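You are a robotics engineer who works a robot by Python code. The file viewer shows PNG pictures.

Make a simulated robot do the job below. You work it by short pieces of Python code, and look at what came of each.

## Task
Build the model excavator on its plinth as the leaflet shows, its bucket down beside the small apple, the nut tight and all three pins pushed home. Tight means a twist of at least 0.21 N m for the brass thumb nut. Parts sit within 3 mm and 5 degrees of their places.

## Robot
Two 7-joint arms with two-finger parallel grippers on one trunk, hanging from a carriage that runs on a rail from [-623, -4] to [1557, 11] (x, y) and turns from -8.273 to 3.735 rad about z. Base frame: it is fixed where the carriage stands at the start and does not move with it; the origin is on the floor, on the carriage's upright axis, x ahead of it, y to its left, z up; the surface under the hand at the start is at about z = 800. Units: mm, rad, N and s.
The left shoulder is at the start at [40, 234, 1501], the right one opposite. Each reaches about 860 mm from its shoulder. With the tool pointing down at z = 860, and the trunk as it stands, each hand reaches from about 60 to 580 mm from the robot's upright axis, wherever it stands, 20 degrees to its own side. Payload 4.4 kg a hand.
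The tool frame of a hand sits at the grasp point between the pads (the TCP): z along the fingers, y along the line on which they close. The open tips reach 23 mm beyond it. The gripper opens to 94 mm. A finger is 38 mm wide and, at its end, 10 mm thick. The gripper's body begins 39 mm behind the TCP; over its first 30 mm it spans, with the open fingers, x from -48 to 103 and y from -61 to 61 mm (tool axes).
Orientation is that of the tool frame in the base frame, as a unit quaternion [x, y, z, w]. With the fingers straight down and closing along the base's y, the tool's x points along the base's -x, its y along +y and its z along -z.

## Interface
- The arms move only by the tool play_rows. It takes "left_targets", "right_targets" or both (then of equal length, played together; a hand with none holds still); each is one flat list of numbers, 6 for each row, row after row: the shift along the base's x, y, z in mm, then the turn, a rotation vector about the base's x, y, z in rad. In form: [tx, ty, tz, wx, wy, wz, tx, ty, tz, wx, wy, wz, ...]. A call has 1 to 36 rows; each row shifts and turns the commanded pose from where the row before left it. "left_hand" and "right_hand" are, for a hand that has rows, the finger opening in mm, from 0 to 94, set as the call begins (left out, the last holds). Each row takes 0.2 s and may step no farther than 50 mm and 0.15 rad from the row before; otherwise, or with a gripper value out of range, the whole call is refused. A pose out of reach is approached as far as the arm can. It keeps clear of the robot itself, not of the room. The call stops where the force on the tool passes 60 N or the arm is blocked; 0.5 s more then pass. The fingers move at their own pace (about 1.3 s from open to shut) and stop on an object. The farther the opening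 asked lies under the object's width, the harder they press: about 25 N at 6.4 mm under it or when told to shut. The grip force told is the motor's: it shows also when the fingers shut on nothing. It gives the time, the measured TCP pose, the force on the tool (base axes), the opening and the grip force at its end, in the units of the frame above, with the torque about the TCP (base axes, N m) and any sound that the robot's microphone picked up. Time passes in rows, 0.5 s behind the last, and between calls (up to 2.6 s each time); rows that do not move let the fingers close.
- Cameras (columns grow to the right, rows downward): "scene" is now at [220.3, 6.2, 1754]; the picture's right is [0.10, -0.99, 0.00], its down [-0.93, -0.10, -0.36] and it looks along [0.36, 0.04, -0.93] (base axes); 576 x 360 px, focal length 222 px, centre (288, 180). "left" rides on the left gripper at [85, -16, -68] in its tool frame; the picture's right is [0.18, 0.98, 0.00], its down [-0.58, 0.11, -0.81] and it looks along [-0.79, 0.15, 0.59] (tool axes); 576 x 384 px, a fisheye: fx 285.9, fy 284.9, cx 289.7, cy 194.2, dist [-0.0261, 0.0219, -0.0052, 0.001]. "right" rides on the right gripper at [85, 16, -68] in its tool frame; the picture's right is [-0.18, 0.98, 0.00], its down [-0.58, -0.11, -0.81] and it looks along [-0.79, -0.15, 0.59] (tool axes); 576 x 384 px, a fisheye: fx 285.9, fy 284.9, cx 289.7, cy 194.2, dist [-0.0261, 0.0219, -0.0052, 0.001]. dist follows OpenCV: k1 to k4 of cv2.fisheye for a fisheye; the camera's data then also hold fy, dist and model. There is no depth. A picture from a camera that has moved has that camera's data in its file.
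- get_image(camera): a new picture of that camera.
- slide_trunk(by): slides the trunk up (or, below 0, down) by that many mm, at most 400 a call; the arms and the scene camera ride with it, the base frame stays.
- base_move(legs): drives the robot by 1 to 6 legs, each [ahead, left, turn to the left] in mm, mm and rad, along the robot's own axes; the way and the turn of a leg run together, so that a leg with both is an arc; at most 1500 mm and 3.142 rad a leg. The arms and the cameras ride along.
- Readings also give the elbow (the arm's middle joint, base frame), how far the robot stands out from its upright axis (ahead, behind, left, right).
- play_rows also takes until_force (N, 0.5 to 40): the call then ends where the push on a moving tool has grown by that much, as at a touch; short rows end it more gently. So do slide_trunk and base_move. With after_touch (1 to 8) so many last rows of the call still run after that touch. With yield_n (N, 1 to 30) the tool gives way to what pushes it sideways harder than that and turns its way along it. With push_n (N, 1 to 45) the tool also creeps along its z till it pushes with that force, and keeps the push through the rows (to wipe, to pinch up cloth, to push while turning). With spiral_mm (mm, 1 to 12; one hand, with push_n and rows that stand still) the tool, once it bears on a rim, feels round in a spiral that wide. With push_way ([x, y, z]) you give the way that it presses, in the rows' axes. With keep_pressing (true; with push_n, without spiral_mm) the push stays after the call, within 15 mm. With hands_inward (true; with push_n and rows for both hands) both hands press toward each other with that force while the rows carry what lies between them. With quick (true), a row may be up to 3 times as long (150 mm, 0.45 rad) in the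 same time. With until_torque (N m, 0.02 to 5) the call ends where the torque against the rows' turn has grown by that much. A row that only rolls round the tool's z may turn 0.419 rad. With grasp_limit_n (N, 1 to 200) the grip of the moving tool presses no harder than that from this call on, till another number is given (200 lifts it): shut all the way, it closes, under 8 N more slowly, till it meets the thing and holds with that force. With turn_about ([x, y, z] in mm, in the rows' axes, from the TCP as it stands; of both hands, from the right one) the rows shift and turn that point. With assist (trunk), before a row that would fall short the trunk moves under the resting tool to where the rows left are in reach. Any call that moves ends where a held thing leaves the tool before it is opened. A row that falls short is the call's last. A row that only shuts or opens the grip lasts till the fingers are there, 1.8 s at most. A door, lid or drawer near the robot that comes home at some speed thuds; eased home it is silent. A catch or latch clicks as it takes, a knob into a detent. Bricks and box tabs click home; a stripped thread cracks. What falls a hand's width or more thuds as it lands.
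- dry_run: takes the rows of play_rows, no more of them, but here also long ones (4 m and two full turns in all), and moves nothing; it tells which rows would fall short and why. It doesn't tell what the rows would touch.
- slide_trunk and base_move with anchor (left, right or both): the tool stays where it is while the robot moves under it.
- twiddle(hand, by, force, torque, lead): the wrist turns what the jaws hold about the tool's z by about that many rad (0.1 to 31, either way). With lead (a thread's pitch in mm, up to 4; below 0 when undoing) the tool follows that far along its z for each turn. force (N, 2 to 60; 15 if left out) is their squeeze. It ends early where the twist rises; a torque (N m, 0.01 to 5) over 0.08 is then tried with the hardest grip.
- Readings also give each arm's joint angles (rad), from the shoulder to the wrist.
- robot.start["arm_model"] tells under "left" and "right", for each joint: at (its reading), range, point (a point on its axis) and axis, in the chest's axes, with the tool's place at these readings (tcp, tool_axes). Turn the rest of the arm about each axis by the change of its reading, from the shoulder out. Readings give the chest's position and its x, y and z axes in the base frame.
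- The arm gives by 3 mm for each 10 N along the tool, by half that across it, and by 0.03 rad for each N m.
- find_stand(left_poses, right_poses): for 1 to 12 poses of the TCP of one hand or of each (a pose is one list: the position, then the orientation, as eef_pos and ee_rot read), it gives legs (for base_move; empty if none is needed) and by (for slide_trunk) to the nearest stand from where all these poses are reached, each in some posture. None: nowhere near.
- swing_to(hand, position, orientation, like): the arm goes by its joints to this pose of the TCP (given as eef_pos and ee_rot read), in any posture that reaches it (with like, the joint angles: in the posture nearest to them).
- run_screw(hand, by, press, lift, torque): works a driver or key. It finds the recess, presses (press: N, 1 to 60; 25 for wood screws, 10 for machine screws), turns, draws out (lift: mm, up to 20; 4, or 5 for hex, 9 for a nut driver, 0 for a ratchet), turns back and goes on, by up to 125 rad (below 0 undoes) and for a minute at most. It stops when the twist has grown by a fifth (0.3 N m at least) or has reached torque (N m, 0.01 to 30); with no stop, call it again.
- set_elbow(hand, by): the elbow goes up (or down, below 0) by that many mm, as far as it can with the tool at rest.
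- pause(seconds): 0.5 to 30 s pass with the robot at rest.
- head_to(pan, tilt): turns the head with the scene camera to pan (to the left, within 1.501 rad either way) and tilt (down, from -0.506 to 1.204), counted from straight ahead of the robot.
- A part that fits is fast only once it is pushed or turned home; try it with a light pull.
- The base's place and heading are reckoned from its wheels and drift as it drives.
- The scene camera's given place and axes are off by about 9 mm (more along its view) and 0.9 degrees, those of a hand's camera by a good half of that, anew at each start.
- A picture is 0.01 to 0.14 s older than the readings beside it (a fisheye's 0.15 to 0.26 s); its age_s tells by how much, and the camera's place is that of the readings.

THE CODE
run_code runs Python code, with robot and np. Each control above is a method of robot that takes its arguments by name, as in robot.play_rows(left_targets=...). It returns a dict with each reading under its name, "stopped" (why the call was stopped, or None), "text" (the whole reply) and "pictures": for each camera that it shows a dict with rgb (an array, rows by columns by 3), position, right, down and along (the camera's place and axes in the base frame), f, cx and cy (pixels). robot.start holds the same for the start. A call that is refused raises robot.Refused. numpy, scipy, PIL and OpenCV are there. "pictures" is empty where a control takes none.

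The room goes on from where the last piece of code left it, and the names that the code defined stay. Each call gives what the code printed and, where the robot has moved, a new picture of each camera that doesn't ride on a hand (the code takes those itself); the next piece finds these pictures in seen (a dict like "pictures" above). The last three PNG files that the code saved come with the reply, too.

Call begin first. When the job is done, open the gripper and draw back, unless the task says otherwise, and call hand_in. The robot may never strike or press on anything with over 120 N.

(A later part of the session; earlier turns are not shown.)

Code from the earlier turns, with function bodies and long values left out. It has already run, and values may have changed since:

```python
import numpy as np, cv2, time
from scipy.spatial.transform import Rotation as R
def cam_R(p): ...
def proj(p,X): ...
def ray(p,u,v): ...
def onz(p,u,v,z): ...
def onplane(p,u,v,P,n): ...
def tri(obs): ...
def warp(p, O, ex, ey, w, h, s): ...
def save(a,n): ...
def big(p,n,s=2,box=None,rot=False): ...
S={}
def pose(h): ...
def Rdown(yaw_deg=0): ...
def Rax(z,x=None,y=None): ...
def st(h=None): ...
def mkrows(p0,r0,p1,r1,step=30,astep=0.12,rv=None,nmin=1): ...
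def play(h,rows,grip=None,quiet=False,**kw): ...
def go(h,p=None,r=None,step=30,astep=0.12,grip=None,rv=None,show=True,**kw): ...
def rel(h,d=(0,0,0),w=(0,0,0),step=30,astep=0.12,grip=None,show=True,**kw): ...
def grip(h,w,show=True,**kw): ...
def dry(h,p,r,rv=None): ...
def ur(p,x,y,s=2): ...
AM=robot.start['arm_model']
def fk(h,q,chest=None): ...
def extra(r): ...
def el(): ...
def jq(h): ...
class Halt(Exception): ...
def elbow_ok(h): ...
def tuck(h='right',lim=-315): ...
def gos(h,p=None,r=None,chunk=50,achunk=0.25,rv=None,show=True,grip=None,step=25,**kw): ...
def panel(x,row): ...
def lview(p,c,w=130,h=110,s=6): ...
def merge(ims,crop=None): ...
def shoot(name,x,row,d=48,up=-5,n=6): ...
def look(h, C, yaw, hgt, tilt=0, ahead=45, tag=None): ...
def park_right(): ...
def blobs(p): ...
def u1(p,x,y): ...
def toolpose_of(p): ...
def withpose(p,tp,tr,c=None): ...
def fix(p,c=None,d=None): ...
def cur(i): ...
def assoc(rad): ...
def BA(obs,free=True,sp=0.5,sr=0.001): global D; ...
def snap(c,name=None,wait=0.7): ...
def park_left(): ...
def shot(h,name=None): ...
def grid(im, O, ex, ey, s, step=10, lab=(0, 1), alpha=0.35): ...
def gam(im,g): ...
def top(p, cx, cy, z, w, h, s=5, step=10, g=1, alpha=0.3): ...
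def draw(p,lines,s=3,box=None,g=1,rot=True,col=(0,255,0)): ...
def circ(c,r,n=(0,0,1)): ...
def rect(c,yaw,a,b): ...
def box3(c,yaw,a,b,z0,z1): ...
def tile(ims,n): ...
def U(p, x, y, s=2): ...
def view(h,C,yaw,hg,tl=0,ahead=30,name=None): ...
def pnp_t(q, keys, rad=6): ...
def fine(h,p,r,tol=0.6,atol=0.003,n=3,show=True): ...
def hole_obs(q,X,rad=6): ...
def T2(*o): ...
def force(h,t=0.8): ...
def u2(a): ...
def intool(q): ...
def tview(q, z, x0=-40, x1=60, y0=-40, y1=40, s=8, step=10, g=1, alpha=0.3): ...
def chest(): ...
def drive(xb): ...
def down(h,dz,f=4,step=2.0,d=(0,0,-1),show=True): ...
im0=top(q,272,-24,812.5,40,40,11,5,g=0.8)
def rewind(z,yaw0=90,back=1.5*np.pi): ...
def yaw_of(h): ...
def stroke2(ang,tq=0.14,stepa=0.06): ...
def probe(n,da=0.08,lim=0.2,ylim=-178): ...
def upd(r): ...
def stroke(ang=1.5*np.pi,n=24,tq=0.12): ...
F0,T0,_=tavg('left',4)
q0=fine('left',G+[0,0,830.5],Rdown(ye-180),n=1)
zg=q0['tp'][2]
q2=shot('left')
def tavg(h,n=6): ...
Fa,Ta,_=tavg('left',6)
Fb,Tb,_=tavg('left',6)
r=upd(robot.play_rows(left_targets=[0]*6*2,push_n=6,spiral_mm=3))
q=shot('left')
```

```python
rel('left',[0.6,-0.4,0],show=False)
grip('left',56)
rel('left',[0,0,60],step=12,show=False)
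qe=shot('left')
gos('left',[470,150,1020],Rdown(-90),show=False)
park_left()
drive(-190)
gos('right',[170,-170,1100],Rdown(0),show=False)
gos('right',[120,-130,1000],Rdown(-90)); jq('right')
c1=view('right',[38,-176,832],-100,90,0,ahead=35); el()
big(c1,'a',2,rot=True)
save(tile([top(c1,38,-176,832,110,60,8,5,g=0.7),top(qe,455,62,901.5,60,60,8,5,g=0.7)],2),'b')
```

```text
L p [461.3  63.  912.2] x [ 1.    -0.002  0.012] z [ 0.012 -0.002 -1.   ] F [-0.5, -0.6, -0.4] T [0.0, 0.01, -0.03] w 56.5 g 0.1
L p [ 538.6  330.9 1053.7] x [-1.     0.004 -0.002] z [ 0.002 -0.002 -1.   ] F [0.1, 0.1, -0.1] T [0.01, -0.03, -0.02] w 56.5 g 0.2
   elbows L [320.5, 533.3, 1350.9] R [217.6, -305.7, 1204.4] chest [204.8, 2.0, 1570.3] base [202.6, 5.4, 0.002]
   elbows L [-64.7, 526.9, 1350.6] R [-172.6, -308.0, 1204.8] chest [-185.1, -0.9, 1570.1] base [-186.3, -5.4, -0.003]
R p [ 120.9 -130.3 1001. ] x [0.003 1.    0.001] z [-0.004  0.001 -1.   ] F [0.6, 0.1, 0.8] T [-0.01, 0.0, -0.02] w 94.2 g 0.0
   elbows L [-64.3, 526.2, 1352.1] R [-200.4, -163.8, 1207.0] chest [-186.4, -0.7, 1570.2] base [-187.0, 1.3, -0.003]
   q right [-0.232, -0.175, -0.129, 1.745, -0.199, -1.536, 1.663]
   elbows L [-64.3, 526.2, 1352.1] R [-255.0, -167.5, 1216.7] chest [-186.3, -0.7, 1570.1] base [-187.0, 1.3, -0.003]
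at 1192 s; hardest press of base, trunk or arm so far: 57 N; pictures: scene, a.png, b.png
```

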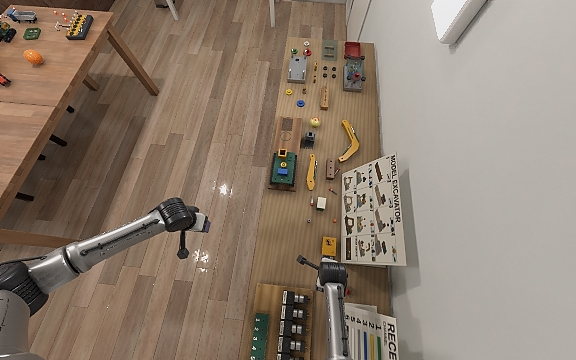

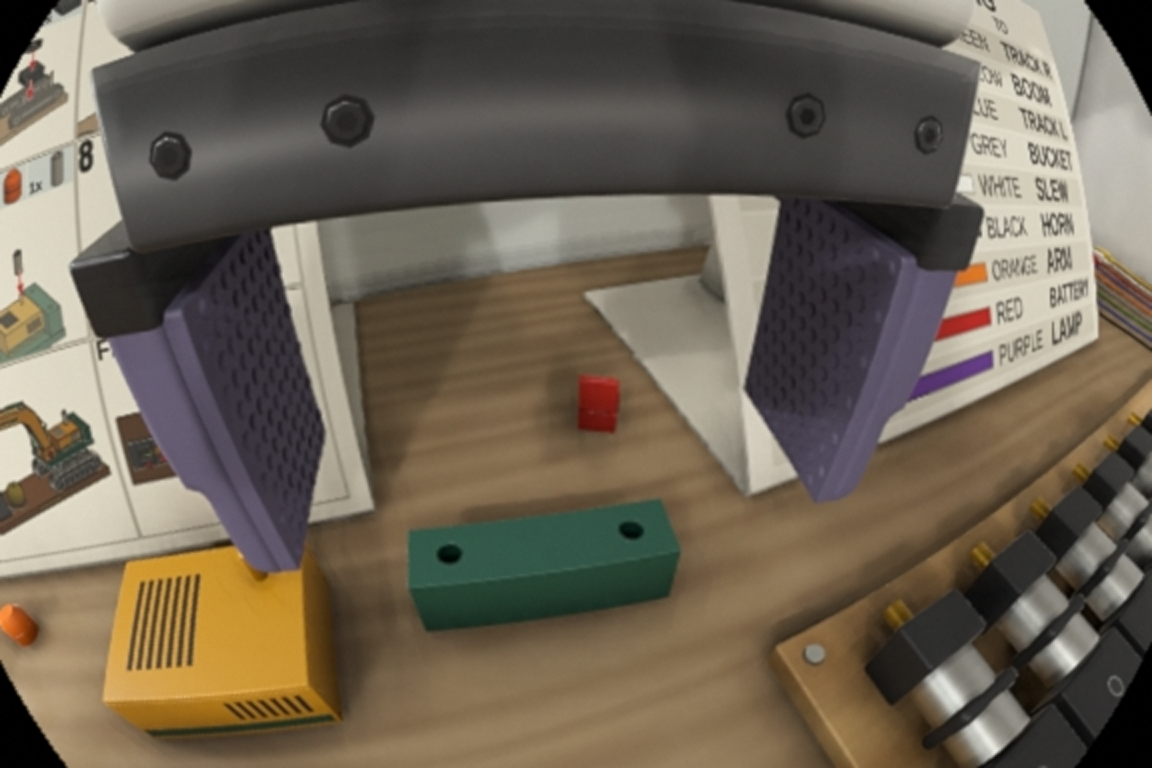

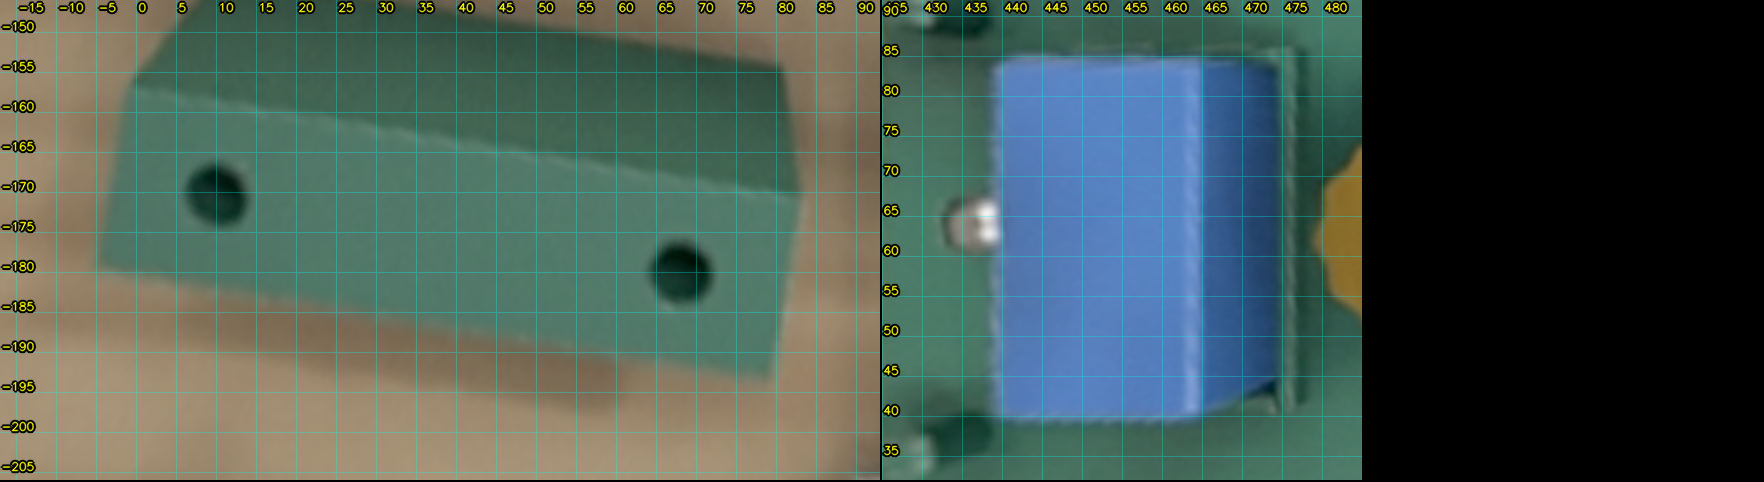

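```python
yc=-9.7; G=np.array([39,-175.3,0])
gos('right',[45,-140,960],Rdown(-60),show=False)
gos('right',None,Rdown(50),show=False)
gos('right',None,Rdown(yc+180),show=False); jq('right')
gos('right',G+[0,0,875],Rdown(yc+180),grip=42,show=False)
q=fine('right',G+[0,0,875],Rdown(yc+180),n=1); el()
im0=top(q,38,-176,832,110,60,7,5,g=0.7)
down('right',30,f=4,step=4)
q0=fine('right',G+[0,0,844.5],Rdown(yc+180),n=1); zg=q0['tp'][2]
F0,T0=force('right')
grip('right',0)
rel('right',[0,0,25],step=5)
print(force('right')[0]-F0)
q2=shot('right')
save(tile([im0,tview(q2,zg-832,-50,50,-25,25,8,5,0.7)],1),'a')
```

```text
R p [  44.7 -139.3  961.1] x [-0.925 -0.381 -0.007] z [ 0.005  0.005 -1.   ] F [-0.1, 0.0, -0.3] T [0.01, 0.01, 0.03] w 94.2 g 0.0
   elbows L [-66.8, 528.7, 1352.7] R [-181.5, -357.0, 1220.2] chest [-186.3, -0.7, 1570.4] base [-187.0, 1.3, -0.003]
   q right [-0.164, 0.386, -0.747, 1.759, 0.166, -1.367, 0.384]
Traceback (most recent call last):
  File "code83", line 4, in <module>
    gos('right',None,Rdown(50),show=False)
    ~~~^^^^^^^^^^^^^^^^^^^^^^^^^^^^^^^^^^^
Halt: elbow
at 1205 s; hardest press of base, trunk or arm so far: 57 N; pictures: scene
```

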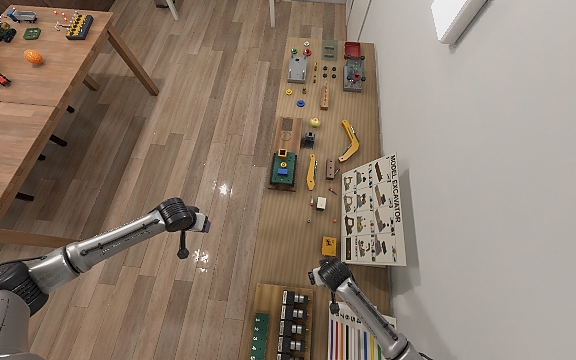

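```python
r=upd(robot.set_elbow(hand='right',by=-14)); print(r['stopped'],extra(r)); el()
r=upd(robot.set_elbow(hand='right',by=-25)); print(r['stopped'],extra(r)); el(); jq('right')
```

```text
None 
   elbows L [-66.8, 528.7, 1352.7] R [-180.9, -359.5, 1219.2] chest [-186.3, -0.7, 1570.4] base [-187.0, 1.3, -0.003]
None right hand out of reach, approached as far as the arm can: row 1
   elbows L [-66.8, 528.7, 1352.7] R [-180.9, -359.5, 1219.2] chest [-186.3, -0.7, 1570.4] base [-187.0, 1.3, -0.003]
   q right [-0.164, 0.386, -0.747, 1.759, 0.166, -1.367, 0.384]
at 1206 s; hardest press of base, trunk or arm so far: 57 N; pictures: scene
```

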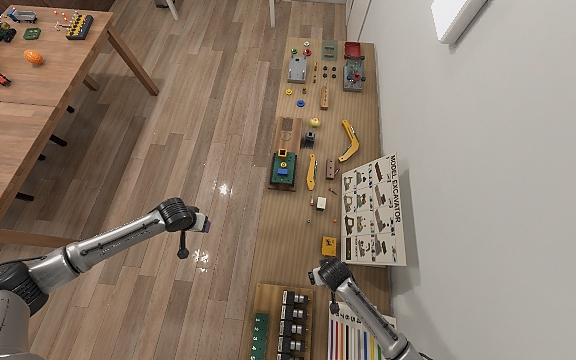

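```python
lib11=r'''
from scipy.optimize import least_squares
def ik(h,p,r,q0=None,ey=None,ez=None,chestp=None,w=0.3):
    q0=np.array(S[h+'_joint angles'] if q0 is None else q0,float); rg=np.array(AM[h]['range'])
    lo=rg[:,0]+0.06; hi=rg[:,1]-0.06; lo[3]=0.3
    def f(q):
        pts,ax,t,M=fk(h,q,chestp)
        res=[t-p,300*(R.from_matrix(M)*r.inv()).as_rotvec(),0.5*(q-q0)]
        if ey is not None: res.append([0.02*(pts[3][1]-ey)])
        if ez is not None: res.append([0.02*(pts[3][2]-ez)])
        return np.concatenate(res)
    s=least_squares(f,np.clip(q0,lo+1e-4,hi-1e-4),bounds=(lo,hi))
    pts,ax,t,M=fk(h,s.x,chestp)
    return s.x,pts[3],np.linalg.norm(t-p),(R.from_matrix(M)*r.inv()).magnitude()
def sw(h,p,r,ey=None,ez=None,rv=None,maxdev=35,do=True,show=True):
    p0,r0=pose(h); p=p0 if p is None else np.array(p,float); r=r0 if r is None else r
    q0=np.array(S[h+'_joint angles']); q=q0.copy(); e0=np.array(S[h+'_elbow'])
    w=(r*r0.inv()).as_rotvec() if rv is None else np.array(rv,float)
    n=int(max(3,np.linalg.norm(w)/0.3,np.linalg.norm(p-p0)/60))
    for i in range(1,n+1):
        q,e,ep,er=ik(h,p0+(p-p0)*i/n,R.from_rotvec(w*i/n)*r0,q,None if ey is None else e0[1]+(ey-e0[1])*i/n,None if ez is None else e0[2]+(ez-e0[2])*i/n)
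    path=[fk(h,q0+(q-q0)*t) for t in np.linspace(0,1,21)]
    T=np.array([x[2] for x in path]); E=np.array([x[0][3] for x in path])
    dev=np.linalg.norm(T-np.linspace(T[0],T[-1],21),axis=1).max(); sink=min(T[0,2],T[-1,2])-T[:,2].min()
    if show: print('  sw q',q.round(2),'elbow',e.round(0),'err',round(ep,1),round(er,3),'dev',dev.round(0),'sink',sink.round(0),'min ey',E[:,1].min().round(0))
    if ep>2 or er>0.02 or dev>maxdev or E[:,1].min()<min(-345,e0[1]-3): raise Halt('sw plan')
    if not do: return q
    res=upd(robot.swing_to(hand=h,position=[float(x) for x in p],orientation=[float(x) for x in r.as_quat()],like=[float(x) for x in q]))
    if res['stopped'] or extra(res): print(res['stopped'],extra(res))
    if res['stopped']: raise Halt('sw stopped')
    if show: st(h); el()
'''
open('/workdir/lib6.py','a').write(lib11); exec(lib11)
q=sw('right',None,None,ey=-230,do=False)
gos_=gos
sw('right',[45,-130,985],None,ey=-230); jq('right')
```

```text
sw q [-0.38  0.01 -0.28  1.76 -0.09 -1.39 -0.11] elbow [-258. -231. 1211.] err 0.0 0.0 dev 20.0 sink 0.0 min ey -356.0
  sw q [-0.39  0.02 -0.32  1.84 -0.1  -1.46 -0.08] elbow [-260. -231. 1212.] err 0.0 0.0 dev 19.0 sink 0.0 min ey -356.0
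R p [  45.1 -130.5  984.3] x [-0.923 -0.384 -0.007] z [ 0.005  0.007 -1.   ] F [-0.1, 0.4, 0.0] T [-0.02, -0.02, -0.02] w 94.2 g 0.1
   elbows L [-66.8, 528.7, 1352.7] R [-262.2, -232.9, 1211.7] chest [-186.3, -0.6, 1570.1] base [-187.0, 1.4, -0.003]
   q right [-0.382, 0.026, -0.326, 1.836, -0.093, -1.461, -0.073]
at 1207 s; hardest press of base, trunk or arm so far: 57 N; pictures: scene
```

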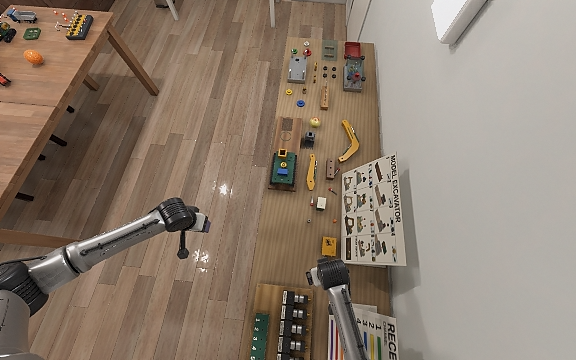

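```python
lib12=r'''
def yaw_of(h):
    M=pose(h)[1].as_matrix(); return np.degrees(np.arctan2(-M[1,0],-M[0,0]))
def tuck(h='right',lim=-322):
    if h=='right' and S[h+'_elbow'][1]<lim and pose(h)[0][2]>950:
        sw(h,None,None,ey=-270,show=False,maxdev=20)
def spin(h,dyaw,p=None,ey=None,**kw):
    p0,r0=pose(h); rv=np.array([0,0,np.radians(dyaw)])
    sw(h,p,R.from_rotvec(rv)*r0,ey=ey,rv=rv,**kw)
def tavg(h,n=6):
    Fs=[];Ts=[]
    for i in range(n):
        F,T=force(h,0.6); Fs.append(F); Ts.append(T)
    return np.mean(Fs,0),np.mean(Ts,0),np.std(Ts,0)
'''
open('/workdir/lib6.py','a').write(lib12); exec(lib12)
spin('right',170.3-yaw_of('right'),[45,-150,975],ey=-220)
gos('right',G+[0,0,875],Rdown(yc+180),grip=42,show=False)
q=fine('right',G+[0,0,875],Rdown(yc+180),n=1); el()
im0=top(q,38,-176,832,110,60,7,5,g=0.7)
down('right',30,f=4,step=4)
q0=fine('right',G+[0,0,844.5],Rdown(yc+180),n=1); zg=q0['tp'][2]
F0,T0=force('right')
grip('right',0)
rel('right',[0,0,25],step=5)
print(force('right')[0]-F0)
q2=shot('right')
save(tile([im0,tview(q2,zg-832,-50,50,-25,25,8,5,0.7)],1),'a')
```

```text
sw q [-0.4  -0.02 -0.23  1.81 -0.11 -1.44 -2.76] elbow [-264. -221. 1213.] err 0.0 0.0 dev 1.0 sink 0.0 min ey -234.0
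R p [  46.2 -149.7  975.1] x [ 0.985 -0.171 -0.004] z [-0.004 -0.002 -1.   ] F [-0.8, 0.5, -0.9] T [-0.03, 0.02, 0.01] w 94.2 g 0.1
   elbows L [-67.1, 530.1, 1350.4] R [-261.2, -223.9, 1212.7] chest [-186.4, -0.6, 1569.5] base [-187.0, 1.3, -0.003]
  fine 1 off [ 0.5 -0.6 -0.8] [-2.5 -2.6 -0.3] F [-0.2, 0.4, 0.0]
   elbows L [-65.5, 528.2, 1354.9] R [-221.4, -270.3, 1205.7] chest [-186.3, -0.6, 1570.4] base [-187.0, 1.3, -0.003]
  down free [39.8, -174.8, 841.8] F [-0.3 -0.4 -0.5] T [-0.02 -0.02 -0.02] w 41.6  
  fine 1 off [ 0.6 -0.1  0.6] [-1.8 -2.1 -0.6] F [-0.1, 0.2, 0.8]
R p [  40.5 -175.8  845.1] x [ 0.986 -0.169  0.002] z [ 0.002 -0.    -1.   ] F [-0.1, -0.3, -0.3] T [-0.02, 0.03, 0.01] w 23.4 g 24.6
R p [  39.8 -176.4  871.5] x [ 0.986 -0.169  0.002] z [ 0.002 -0.    -1.   ] F [0.0, -0.7, -1.4] T [0.01, 0.03, -0.01] w 23.4 g 24.8
[ 0.8 -0.4 -0.6]
at 1225 s; hardest press of base, trunk or arm so far: 57 N; pictures: scene, a.png
```

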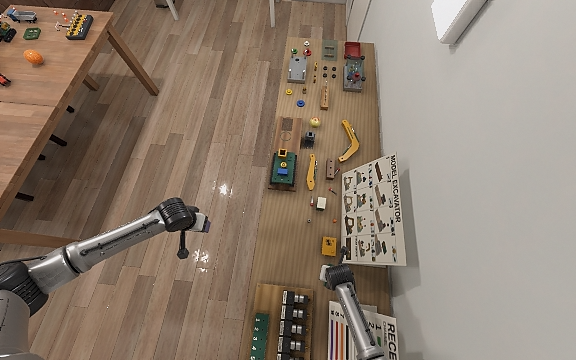

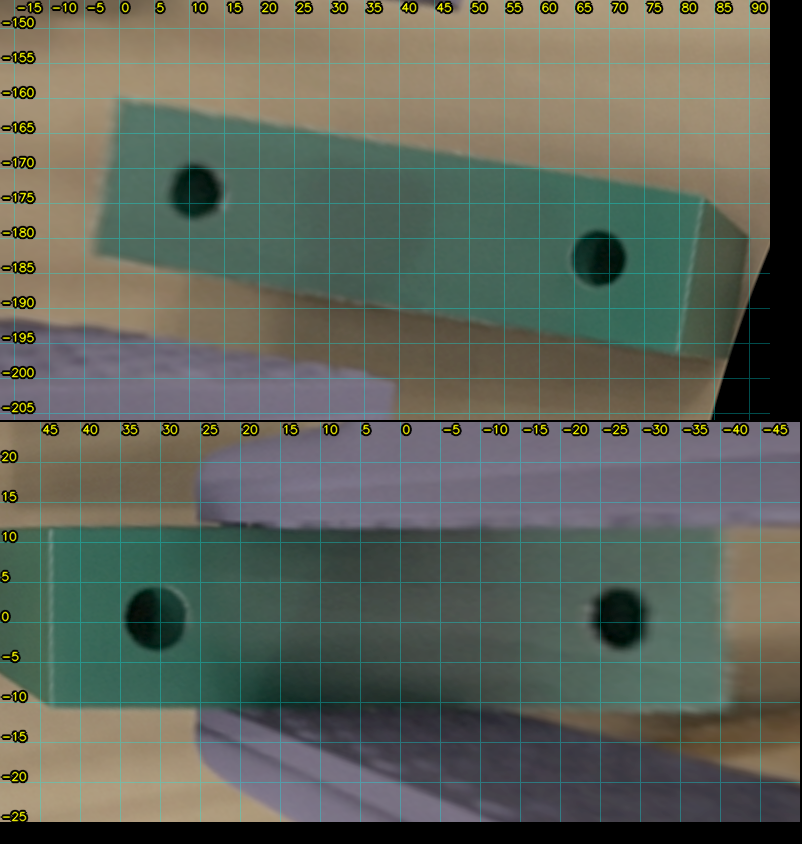

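```python
gos('right',[60,-120,1000],show=False)
spin('right',90-yaw_of('right'),[100,-20,1000],ey=-210)
drive(170)
gos('right',[420,61.4,975],Rdown(90),show=False); el(); jq('right')
q=fine('right',[420,95,965],Rdown(90),n=0) if False else None
go('right',[420,61.4,960],Rdown(90),show=False)
q=fine('right',[420,61.4,960],Rdown(90),n=1)
big(q,'a',2,rot=True); save(tile([top(q,420,45,z,50,60,10,5,g=0.6) for z in (881.5,892)],2),'b')
```

```text
sw q [-0.11 -0.02 -0.62  1.64 -0.09 -1.56 -0.96] elbow [-165. -209. 1196.] err 0.0 0.0 dev 4.0 sink 2.0 min ey -243.0
R p [100.5 -20.7 998.7] x [ 0.004 -1.     0.   ] z [ 0. -0. -1.] F [-1.1, -0.8, -0.8] T [0.01, -0.01, -0.02] w 23.4 g 25.3
   elbows L [-67.2, 526.4, 1350.6] R [-165.0, -212.7, 1196.4] chest [-186.4, -0.6, 1570.2] base [-187.0, 1.4, -0.003]
   elbows L [300.3, 530.3, 1350.8] R [194.9, -213.6, 1196.0] chest [175.9, -0.2, 1570.1] base [174.8, 1.1, -0.01]
   elbows L [300.3, 530.3, 1350.8] R [188.5, -159.6, 1202.8] chest [176.4, -0.2, 1570.1] base [175.3, 1.0, -0.01]
   q right [-0.127, -0.14, -0.749, 1.468, -0.19, -1.471, -0.826]
  fine 1 off [-0.1 -0.8  0.1] [ 6.3  2.1 -5.3] F [-0.1, 0.5, -1.1]
at 1238 s; hardest press of base, trunk or arm so far: 57 N; pictures: scene, a.png, b.png
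```

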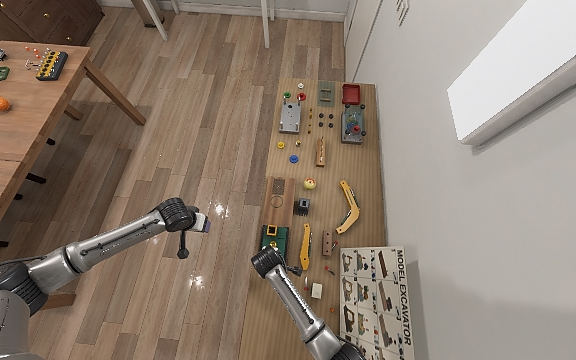

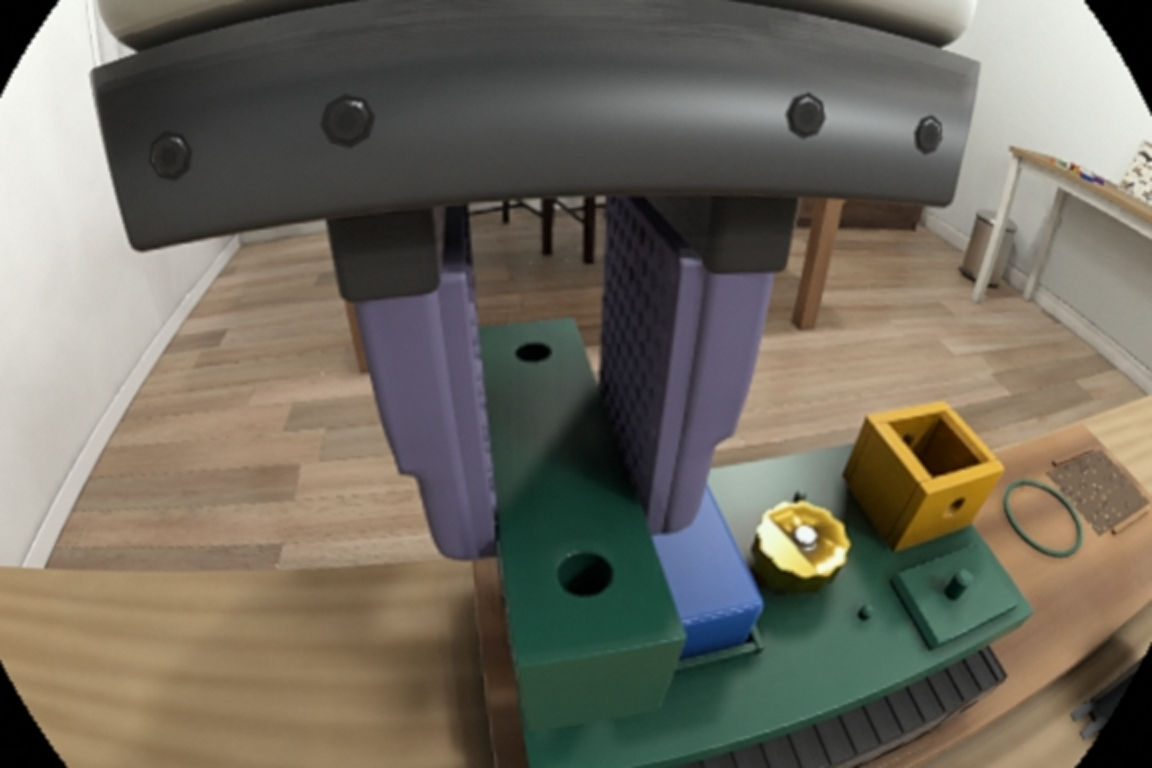

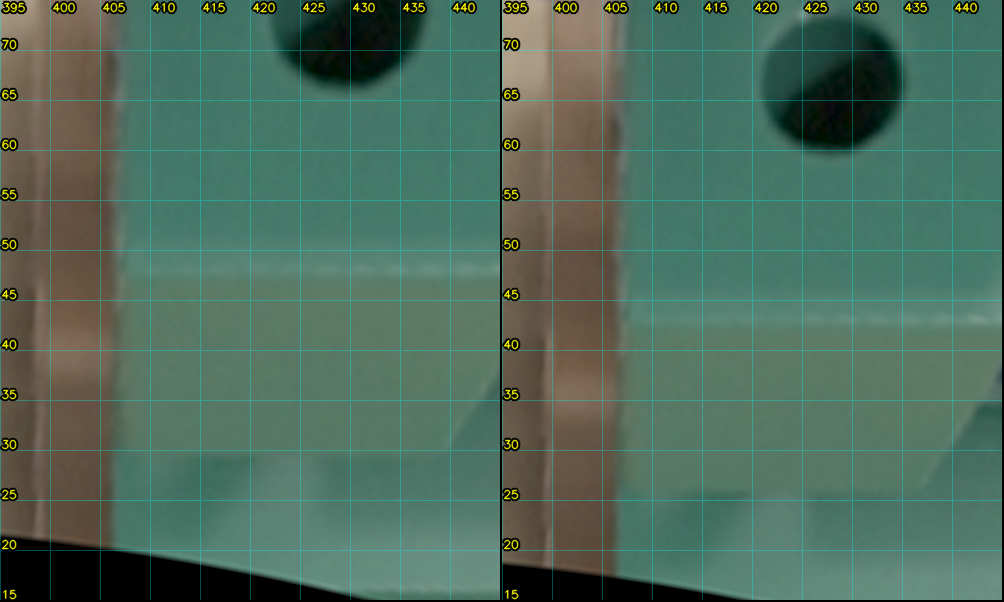

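```python
ims=[]
for y in (86,80):
    go('right',[420,y,955],Rdown(90),show=False)
    q=fine('right',[420,y,955],Rdown(90),n=1)
    ims+=[top(q,420,33,881.5,30,30,11,5,g=0.6),top(q,420,33,893,30,30,11,5,g=0.6),top(q,490,62,895.5,30,30,11,5,g=0.8)]
save(tile(ims,3),'a')
```

```text
fine 1 off [ 0.2  0.4 -0.4] [ 0.4 -3.4 -0.2] F [0.1, 0.3, -1.5]
  fine 1 off [-1.1 -0.6  1.3] [-0.4 -3.4  0.8] F [-0.1, -0.1, -1.7]
at 1243 s; hardest press of base, trunk or arm so far: 57 N; pictures: scene, a.png
```

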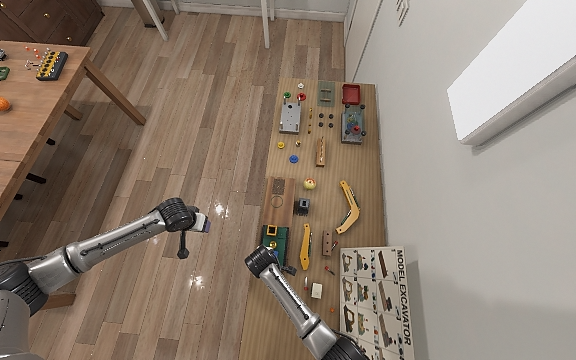

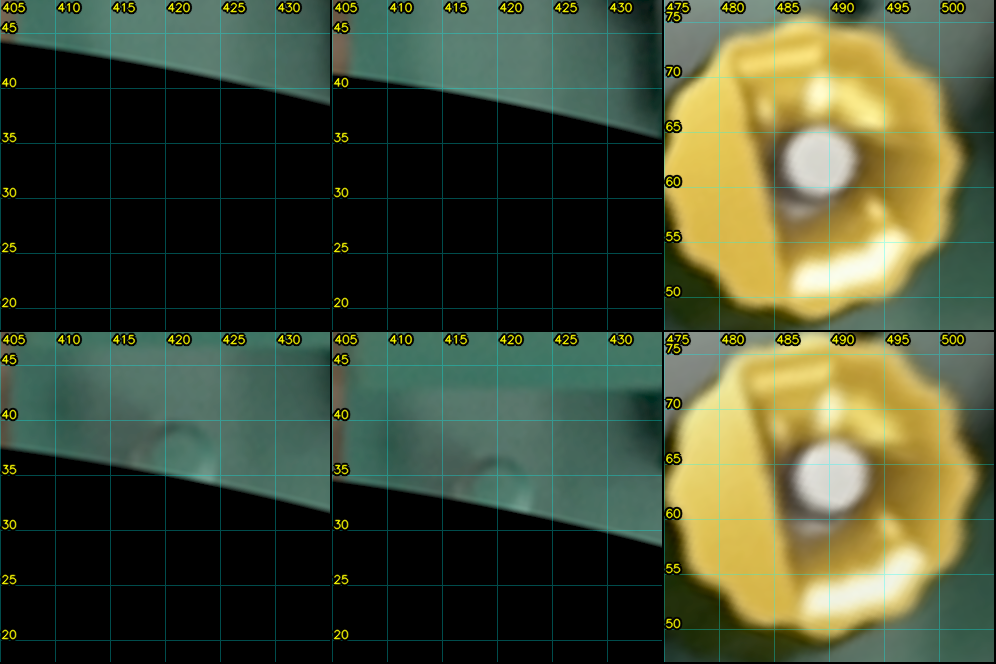

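```python
go('right',[419.8,62.0,950],Rdown(90),show=False)
go('right',[419.8,62.0,943],Rdown(90),show=False,step=3,until_force=3)
q=fine('right',[419.8,62.0,943],Rdown(90),n=2)
s=down('right',20,f=4,step=1)
q=shot('right'); print(q['tp']); big(q,'a',2,rot=True)
```

```text
fine 2 off [ 0.3 -0.7  1.1] [0.7 5.5 0.4] F [-0.2, -0.1, -1.8]
  down STOP [419.9, 60.9, 925.8] F [ 1.8  0.  -0.4] T [ 0.01 -0.08 -0.03] w 23.4  
[420.198  61.433 926.887]
at 1254 s; hardest press of base, trunk or arm so far: 57 N; pictures: scene, a.png
```

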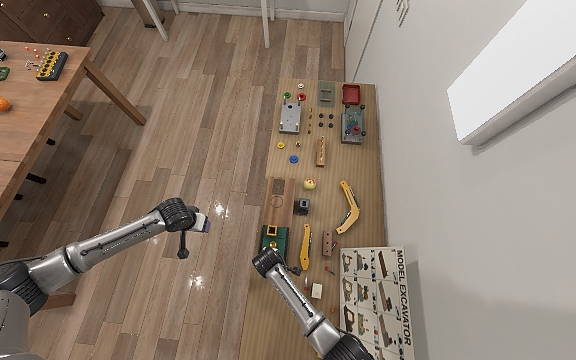

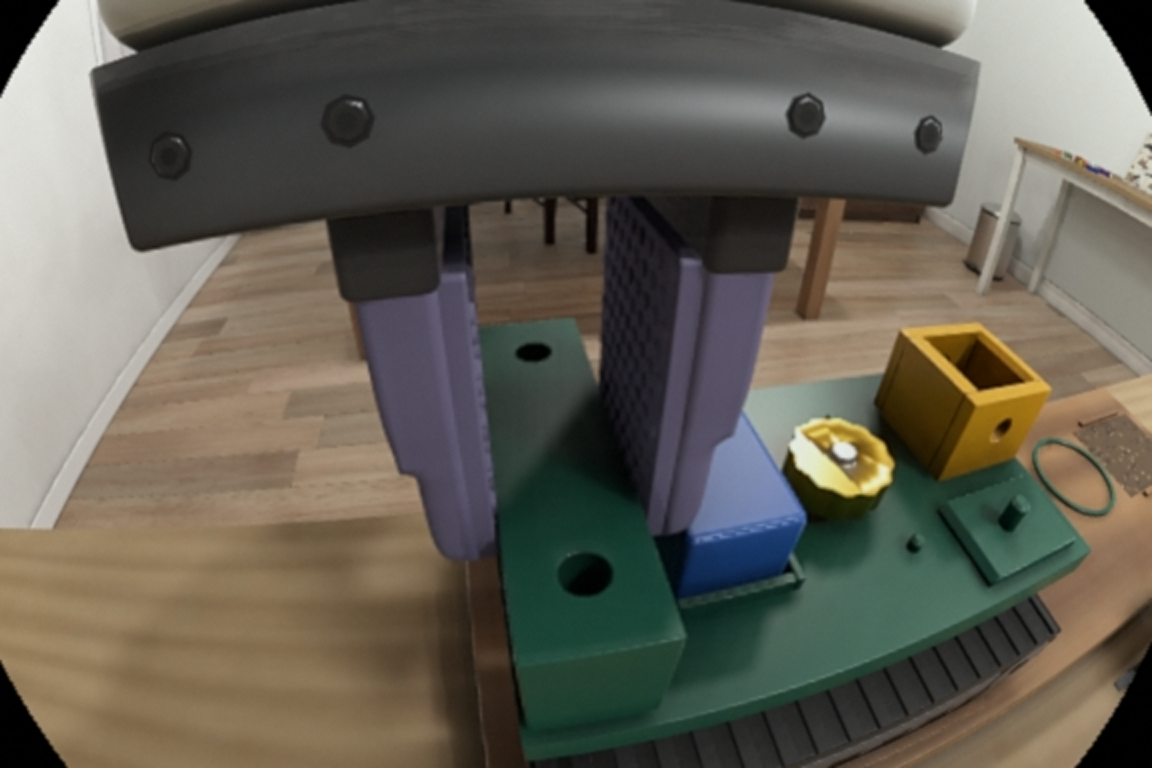

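```python
grip('right',36)
rel('right',[0,0,70],step=12,show=False)
print('leaflet corner',onz(*U(c1,373,510),800),'card',onz(*U(c1,749,494),800),'card base',onz(*U(c1,585,294),800),'leaf base',onz(*U(c1,355,302),800))
spin('right',-90-yaw_of('right'),[400,-100,1000],ey=-220)
drive(-200)
gos('right',[20,-150,940],Rdown(-90),grip=60,show=False)
gos('right',[15,-205,880],Rdown(-90),show=False); el()
s1=shot('right')
gos('right',[35,-215,880],Rdown(-125),show=False); el()
s2=shot('right')
big(s1,'a',2,rot=True)
save(tile([draw(q,[[[-30,-265,800]],[[6,-230,830]]],8) for q in (s1,s2)],2),'b')
```

```text
R p [417.8  60.9 927.6] x [ 0. -1.  0.] z [-0.006  0.    -1.   ] F [0.4, -0.1, 0.2] T [0.0, 0.0, 0.0] w 36.4 g 0.1
leaflet corner [  94.769 -235.665  800.   ] card [ -58.622 -190.826  800.   ] card base [ -56.705 -380.89   800.   ] leaf base [  93.756 -427.737  800.   ]
  sw q [-0.38 -0.   -0.39  1.86 -0.15 -1.5   1.93] elbow [  99. -219. 1213.] err 0.0 0.0 dev 10.0 sink 2.0 min ey -219.0
R p [399.7 -99.6 999.1] x [-0.     1.     0.001] z [ 0.007  0.001 -1.   ] F [0.2, -0.1, -0.5] T [0.01, 0.01, -0.02] w 36.4 g 0.1
   elbows L [300.3, 530.3, 1350.8] R [96.7, -206.2, 1215.5] chest [174.0, 0.7, 1571.4] base [175.3, 1.1, -0.01]
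   elbows L [-79.4, 526.8, 1354.0] R [-282.7, -210.9, 1215.5] chest [-201.7, -1.8, 1570.5] base [-203.6, 0.3, -0.013]
   elbows L [-79.4, 526.8, 1354.0] R [-261.3, -264.9, 1208.4] chest [-202.2, -1.7, 1570.5] base [-202.9, -2.8, -0.011]
   elbows L [-79.4, 526.8, 1354.0] R [-247.1, -216.6, 1204.0] chest [-201.7, -1.2, 1570.2] base [-202.9, -2.8, -0.011]
at 1271 s; hardest press of base, trunk or arm so far: 57 N; pictures: scene, a.png, b.png
```

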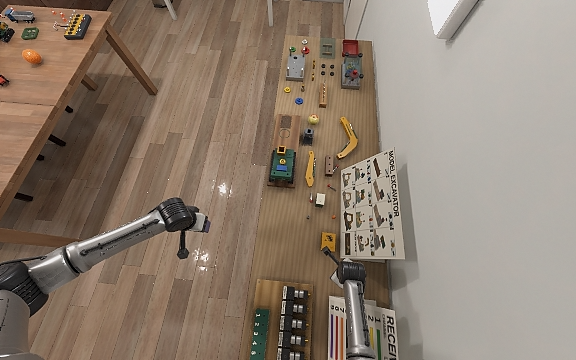

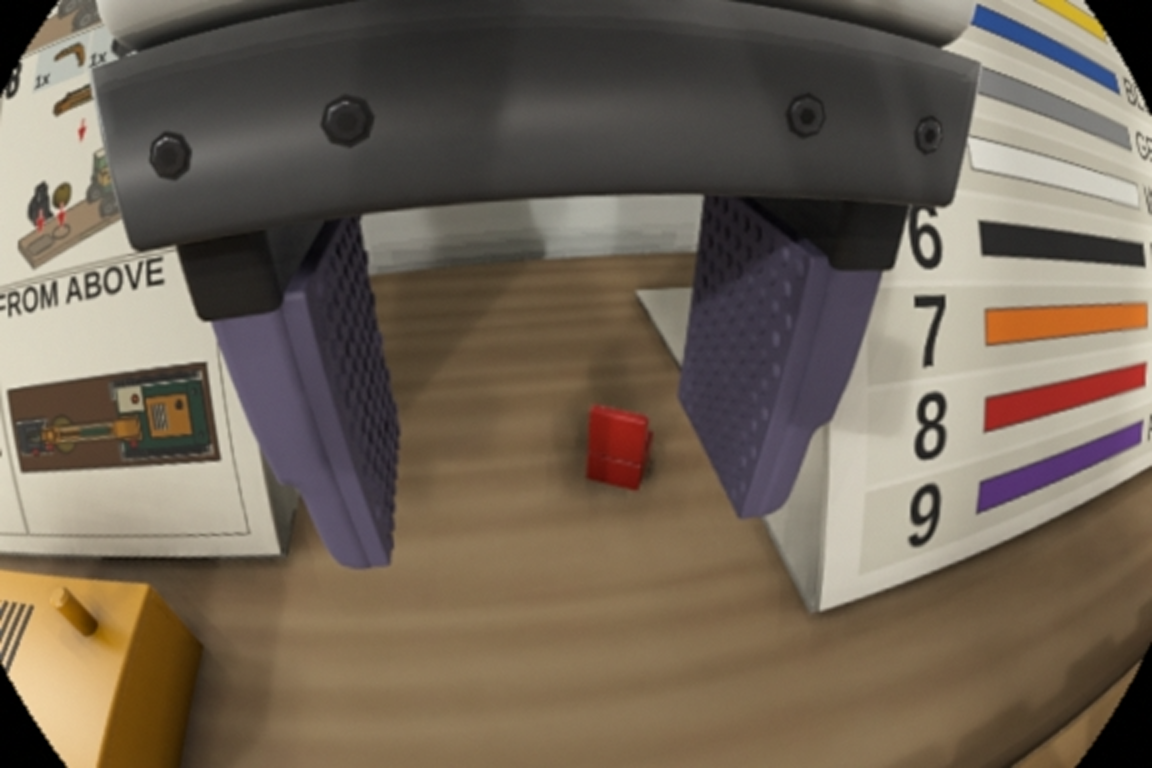

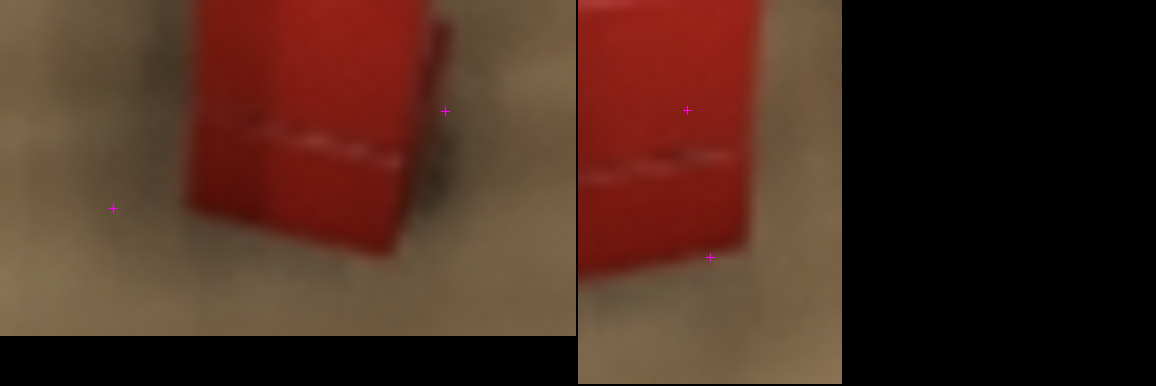

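```python
print(onz(*U(s1,587,478),800),onz(*U(s1,639,489),800))
gos('right',[35,-200,905],Rdown(-125),show=False)
jq('right'); print(S["right joints allow a turn about the tool's z of"])
gos('right',[35,-160,965],Rdown(-125),show=False)
spin('right',(175-yaw_of('right'))%360,[40,-170,965],ey=-220)
gos('right',[28,-222,890],Rdown(175),show=False); el()
s3=shot('right')
def crop(q,X,n=30,s=8,g=0.8):
    u,v=proj(q,X); u=int(np.clip(u,n,576-n)); v=int(np.clip(v,n,384-n))
    im=np.ascontiguousarray(gam(big(q,None,s,(u-n,v-n,u+n,v+n),rot=True),g)); q['crop']=(u,v,n,s); return im
def CU(q,x,y):
    u,v,n,s=q['crop']; return (q,u+n-0.5-(x+0.5)/s,v+n-0.5-(y+0.5)/s)
save(tile([crop(q,[-10,-245,812],32,8) for q in (s1,s2,s3)],3),'a')
```

```text
[  -5.521 -257.185  800.   ] [ -21.324 -249.189  800.   ]
   q right [-0.344, -0.075, -0.024, 1.557, -0.087, -1.216, 2.197]
[0.349, -6.283]
  sw q [-0.37 -0.03 -0.17  1.77 -0.09 -1.41 -2.9 ] elbow [-272. -221. 1211.] err 0.0 0.0 dev 1.0 sink 0.0 min ey -221.0
R p [  39.2 -169.4  965. ] x [ 0.996 -0.088 -0.006] z [-0.006 -0.004 -1.   ] F [0.2, -0.5, 0.1] T [-0.01, 0.01, 0.0] w 60.5 g 0.1
   elbows L [-77.3, 528.7, 1351.1] R [-263.4, -259.3, 1209.0] chest [-201.8, -1.6, 1570.6] base [-202.9, -2.8, -0.011]
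   elbows L [-77.3, 528.7, 1351.1] R [-236.4, -324.8, 1215.6] chest [-202.6, -2.6, 1571.9] base [-202.9, -2.9, -0.011]
at 1282 s; hardest press of base, trunk or arm so far: 57 N; pictures: scene, a.png
```

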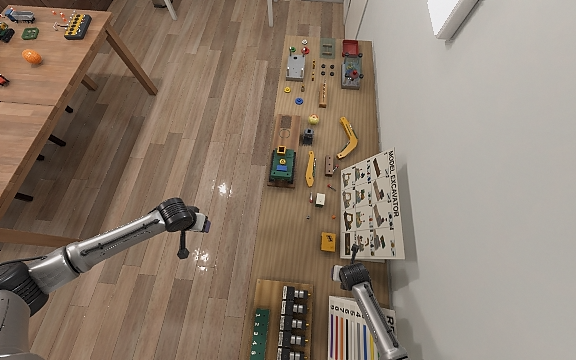

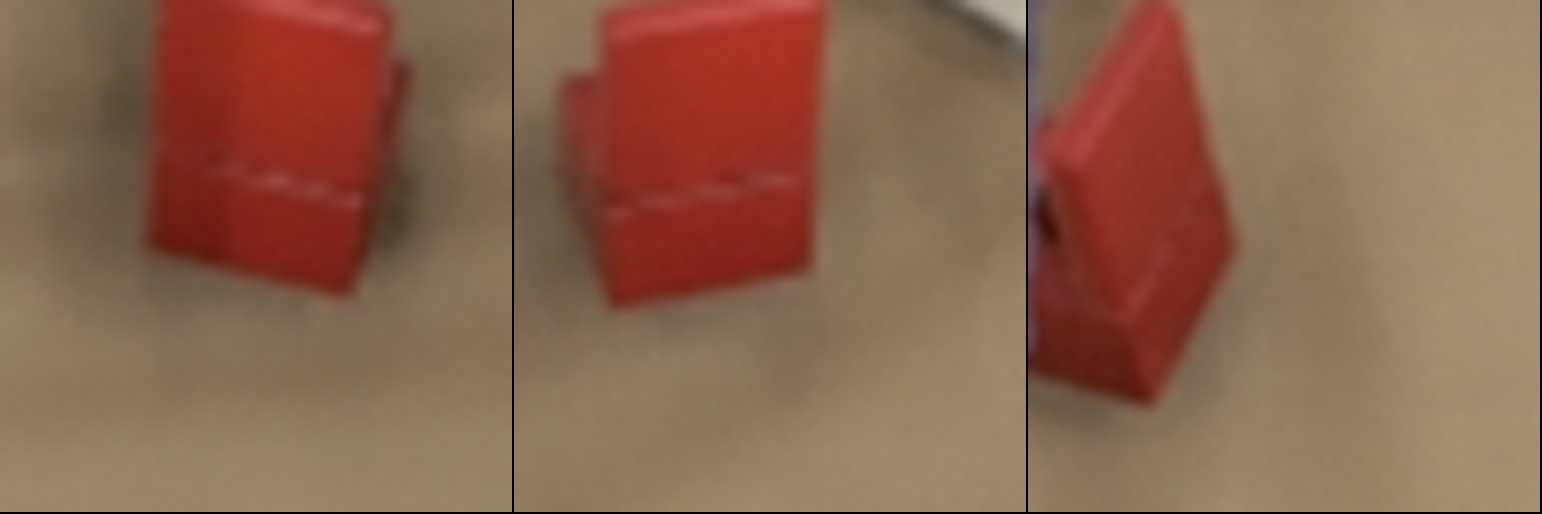

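```python
grip('right',94,show=False)
s3=shot('right')
save(tile([crop(q,[-16,-260,814],32,8) for q in (s1,s2,s3)],3),'a')
```

```text
at 1284 s; hardest press of base, trunk or arm so far: 57 N; pictures: scene, a.png
```

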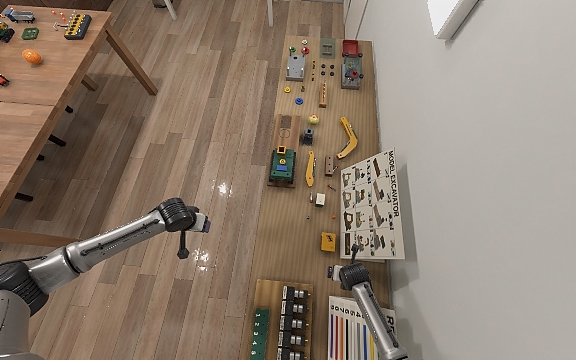

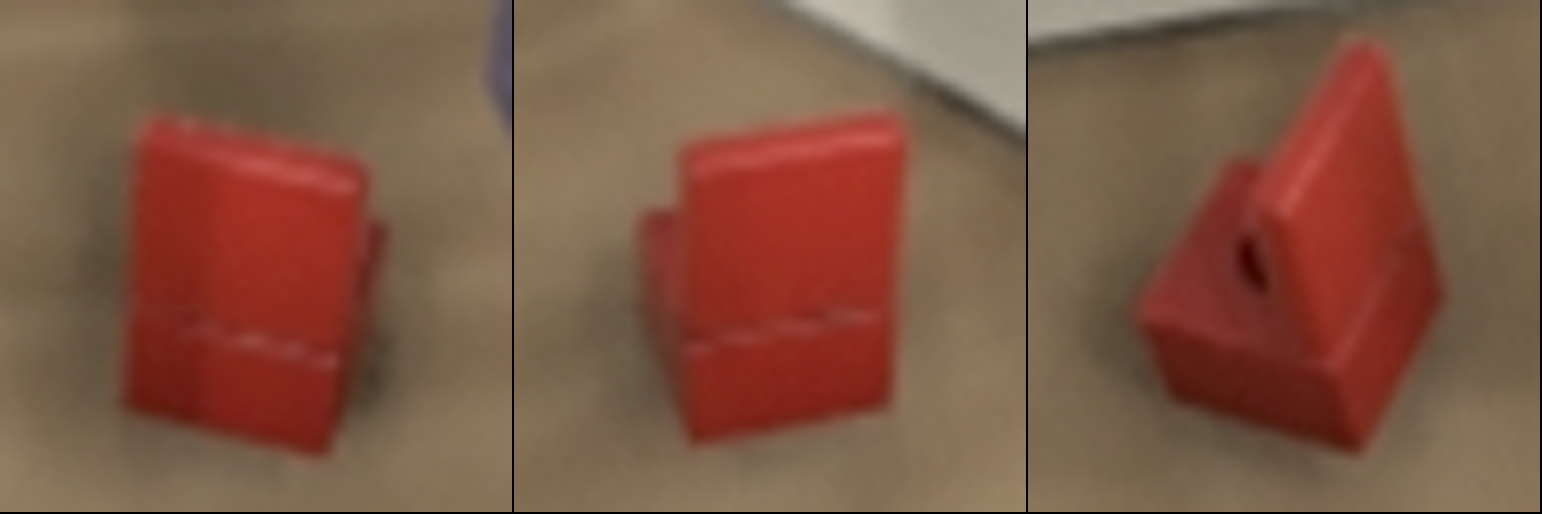

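```python
print('rear bottom L',T2(CU(s1,124,408),CU(s2,690-514,444),CU(s3,1360-1028,454)))
print('rear bottom R',T2(CU(s1,329,457),CU(s2,892-514,407),CU(s3,1446-1028,295)))
print('rear seam L',T2(CU(s1,130,308),CU(s2,688-514,349),CU(s3,1332-1028,370)))
print('top L',T2(CU(s1,143,125),CU(s2,684-514,157),CU(s3,1268-1028,200)))
print('top R',T2(CU(s1,365,172),CU(s2,905-514,117),CU(s3,1368-1028,42)))
print('front top L',T2(CU(s2,638-514,218),CU(s3,1137-1028,314)))
print('front top R',T2(CU(s1,387,226),CU(s3,1232-1028,159)))
print('front bottom L',onz(*CU(s3,1170-1028,398),800))
save(tile([top(s3,-16,-260,z,36,36,14,5,g=0.6) for z in (800,812)],2),'a')
```

```text
rear bottom L [  -5.1  -257.1   800.4     0.32]
rear bottom R [ -20.5  -248.6   800.2     0.31]
rear seam L [  -5.2 -257.2  811.4    0.4]
top L [  -5.9  -258.2   829.8     0.38]
top R [ -21.1  -250.    829.6     0.33]
front top L [ -12.9  -271.9   811.8     0.06]
front top R [ -28.9  -263.9   811.1     0.09]
front bottom L [ -13.723 -272.057  800.   ]
at 1284 s; hardest press of base, trunk or arm so far: 57 N; pictures: a.png
```

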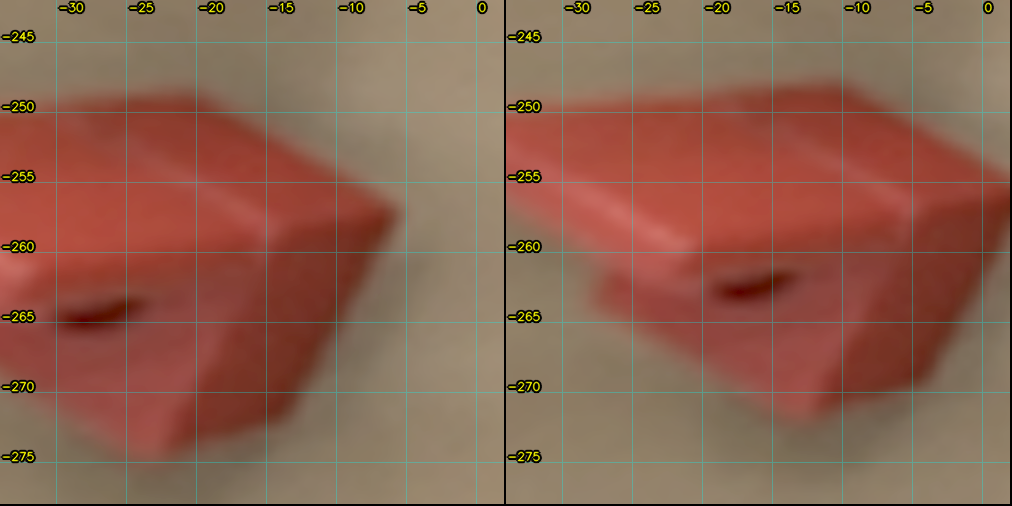

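```python
gos('right',[35,-160,965],Rdown(175),show=False)
spin('right',-175,[120,-60,1010],ey=-230)
grip('right',30,show=False)
# left camera looks along -y at the right hand
Rv=Rax([0,-0.5,-0.866],x=[0,1,0])
sw('left',[100,230,1090],Rv,ey=480)
grip('left',94,show=False)
g1=shot('left'); pr,rr=pose('right'); M=rr.as_matrix()
im=warp(g1,pr+M@np.array([140,0,-240]),-M[:,0],M[:,2],240,280,3); i1=grid(im,(140,-240),-1,1,3,20)
spin('right',90,None,ey=-230,show=False)
g2=shot('left'); pr,rr=pose('right'); M=rr.as_matrix()
im=warp(g2,pr+M@np.array([0,-120,-240]),M[:,1],M[:,2],240,280,3); i2=grid(im,(-120,-240),1,1,3,20)
save(tile([i1,i2],2),'a'); print(g1['position'],pr)
```

```text
sw q [-0.05  0.02 -0.56  1.65 -0.01 -1.59  0.54] elbow [-159. -229. 1197.] err 0.0 0.0 dev 5.0 sink 0.0 min ey -303.0
R p [ 119.7  -59.6 1010. ] x [-1.    -0.004 -0.002] z [ 0.002  0.004 -1.   ] F [0.0, 0.8, 0.5] T [0.04, -0.01, 0.0] w 93.9 g 0.1
   elbows L [-77.3, 528.7, 1351.1] R [-161.8, -226.4, 1194.0] chest [-202.6, -2.4, 1571.7] base [-203.0, -2.8, -0.011]
  sw q [-0.16  0.76 -0.44  1.99  1.05 -1.18 -1.07] elbow [-173.  481. 1291.] err 0.0 0.0 dev 17.0 sink 0.0 min ey 481.0
L p [ 100.7  229.9 1089.5] x [-0.002  0.868 -0.497] z [-0.002 -0.497 -0.868] F [1.3, -0.3, -0.1] T [0.03, 0.0, 0.01] w 56.5 g 0.0
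   elbows L [-167.2, 487.6, 1294.8] R [-161.8, -226.4, 1194.0] chest [-202.5, -2.4, 1571.5] base [-202.9, -2.9, -0.011]
[  84.223  336.69  1104.05 ] [ 120.   -60.3 1010.6]
at 1300 s; hardest press of base, trunk or arm so far: 57 N; pictures: scene, a.png
```

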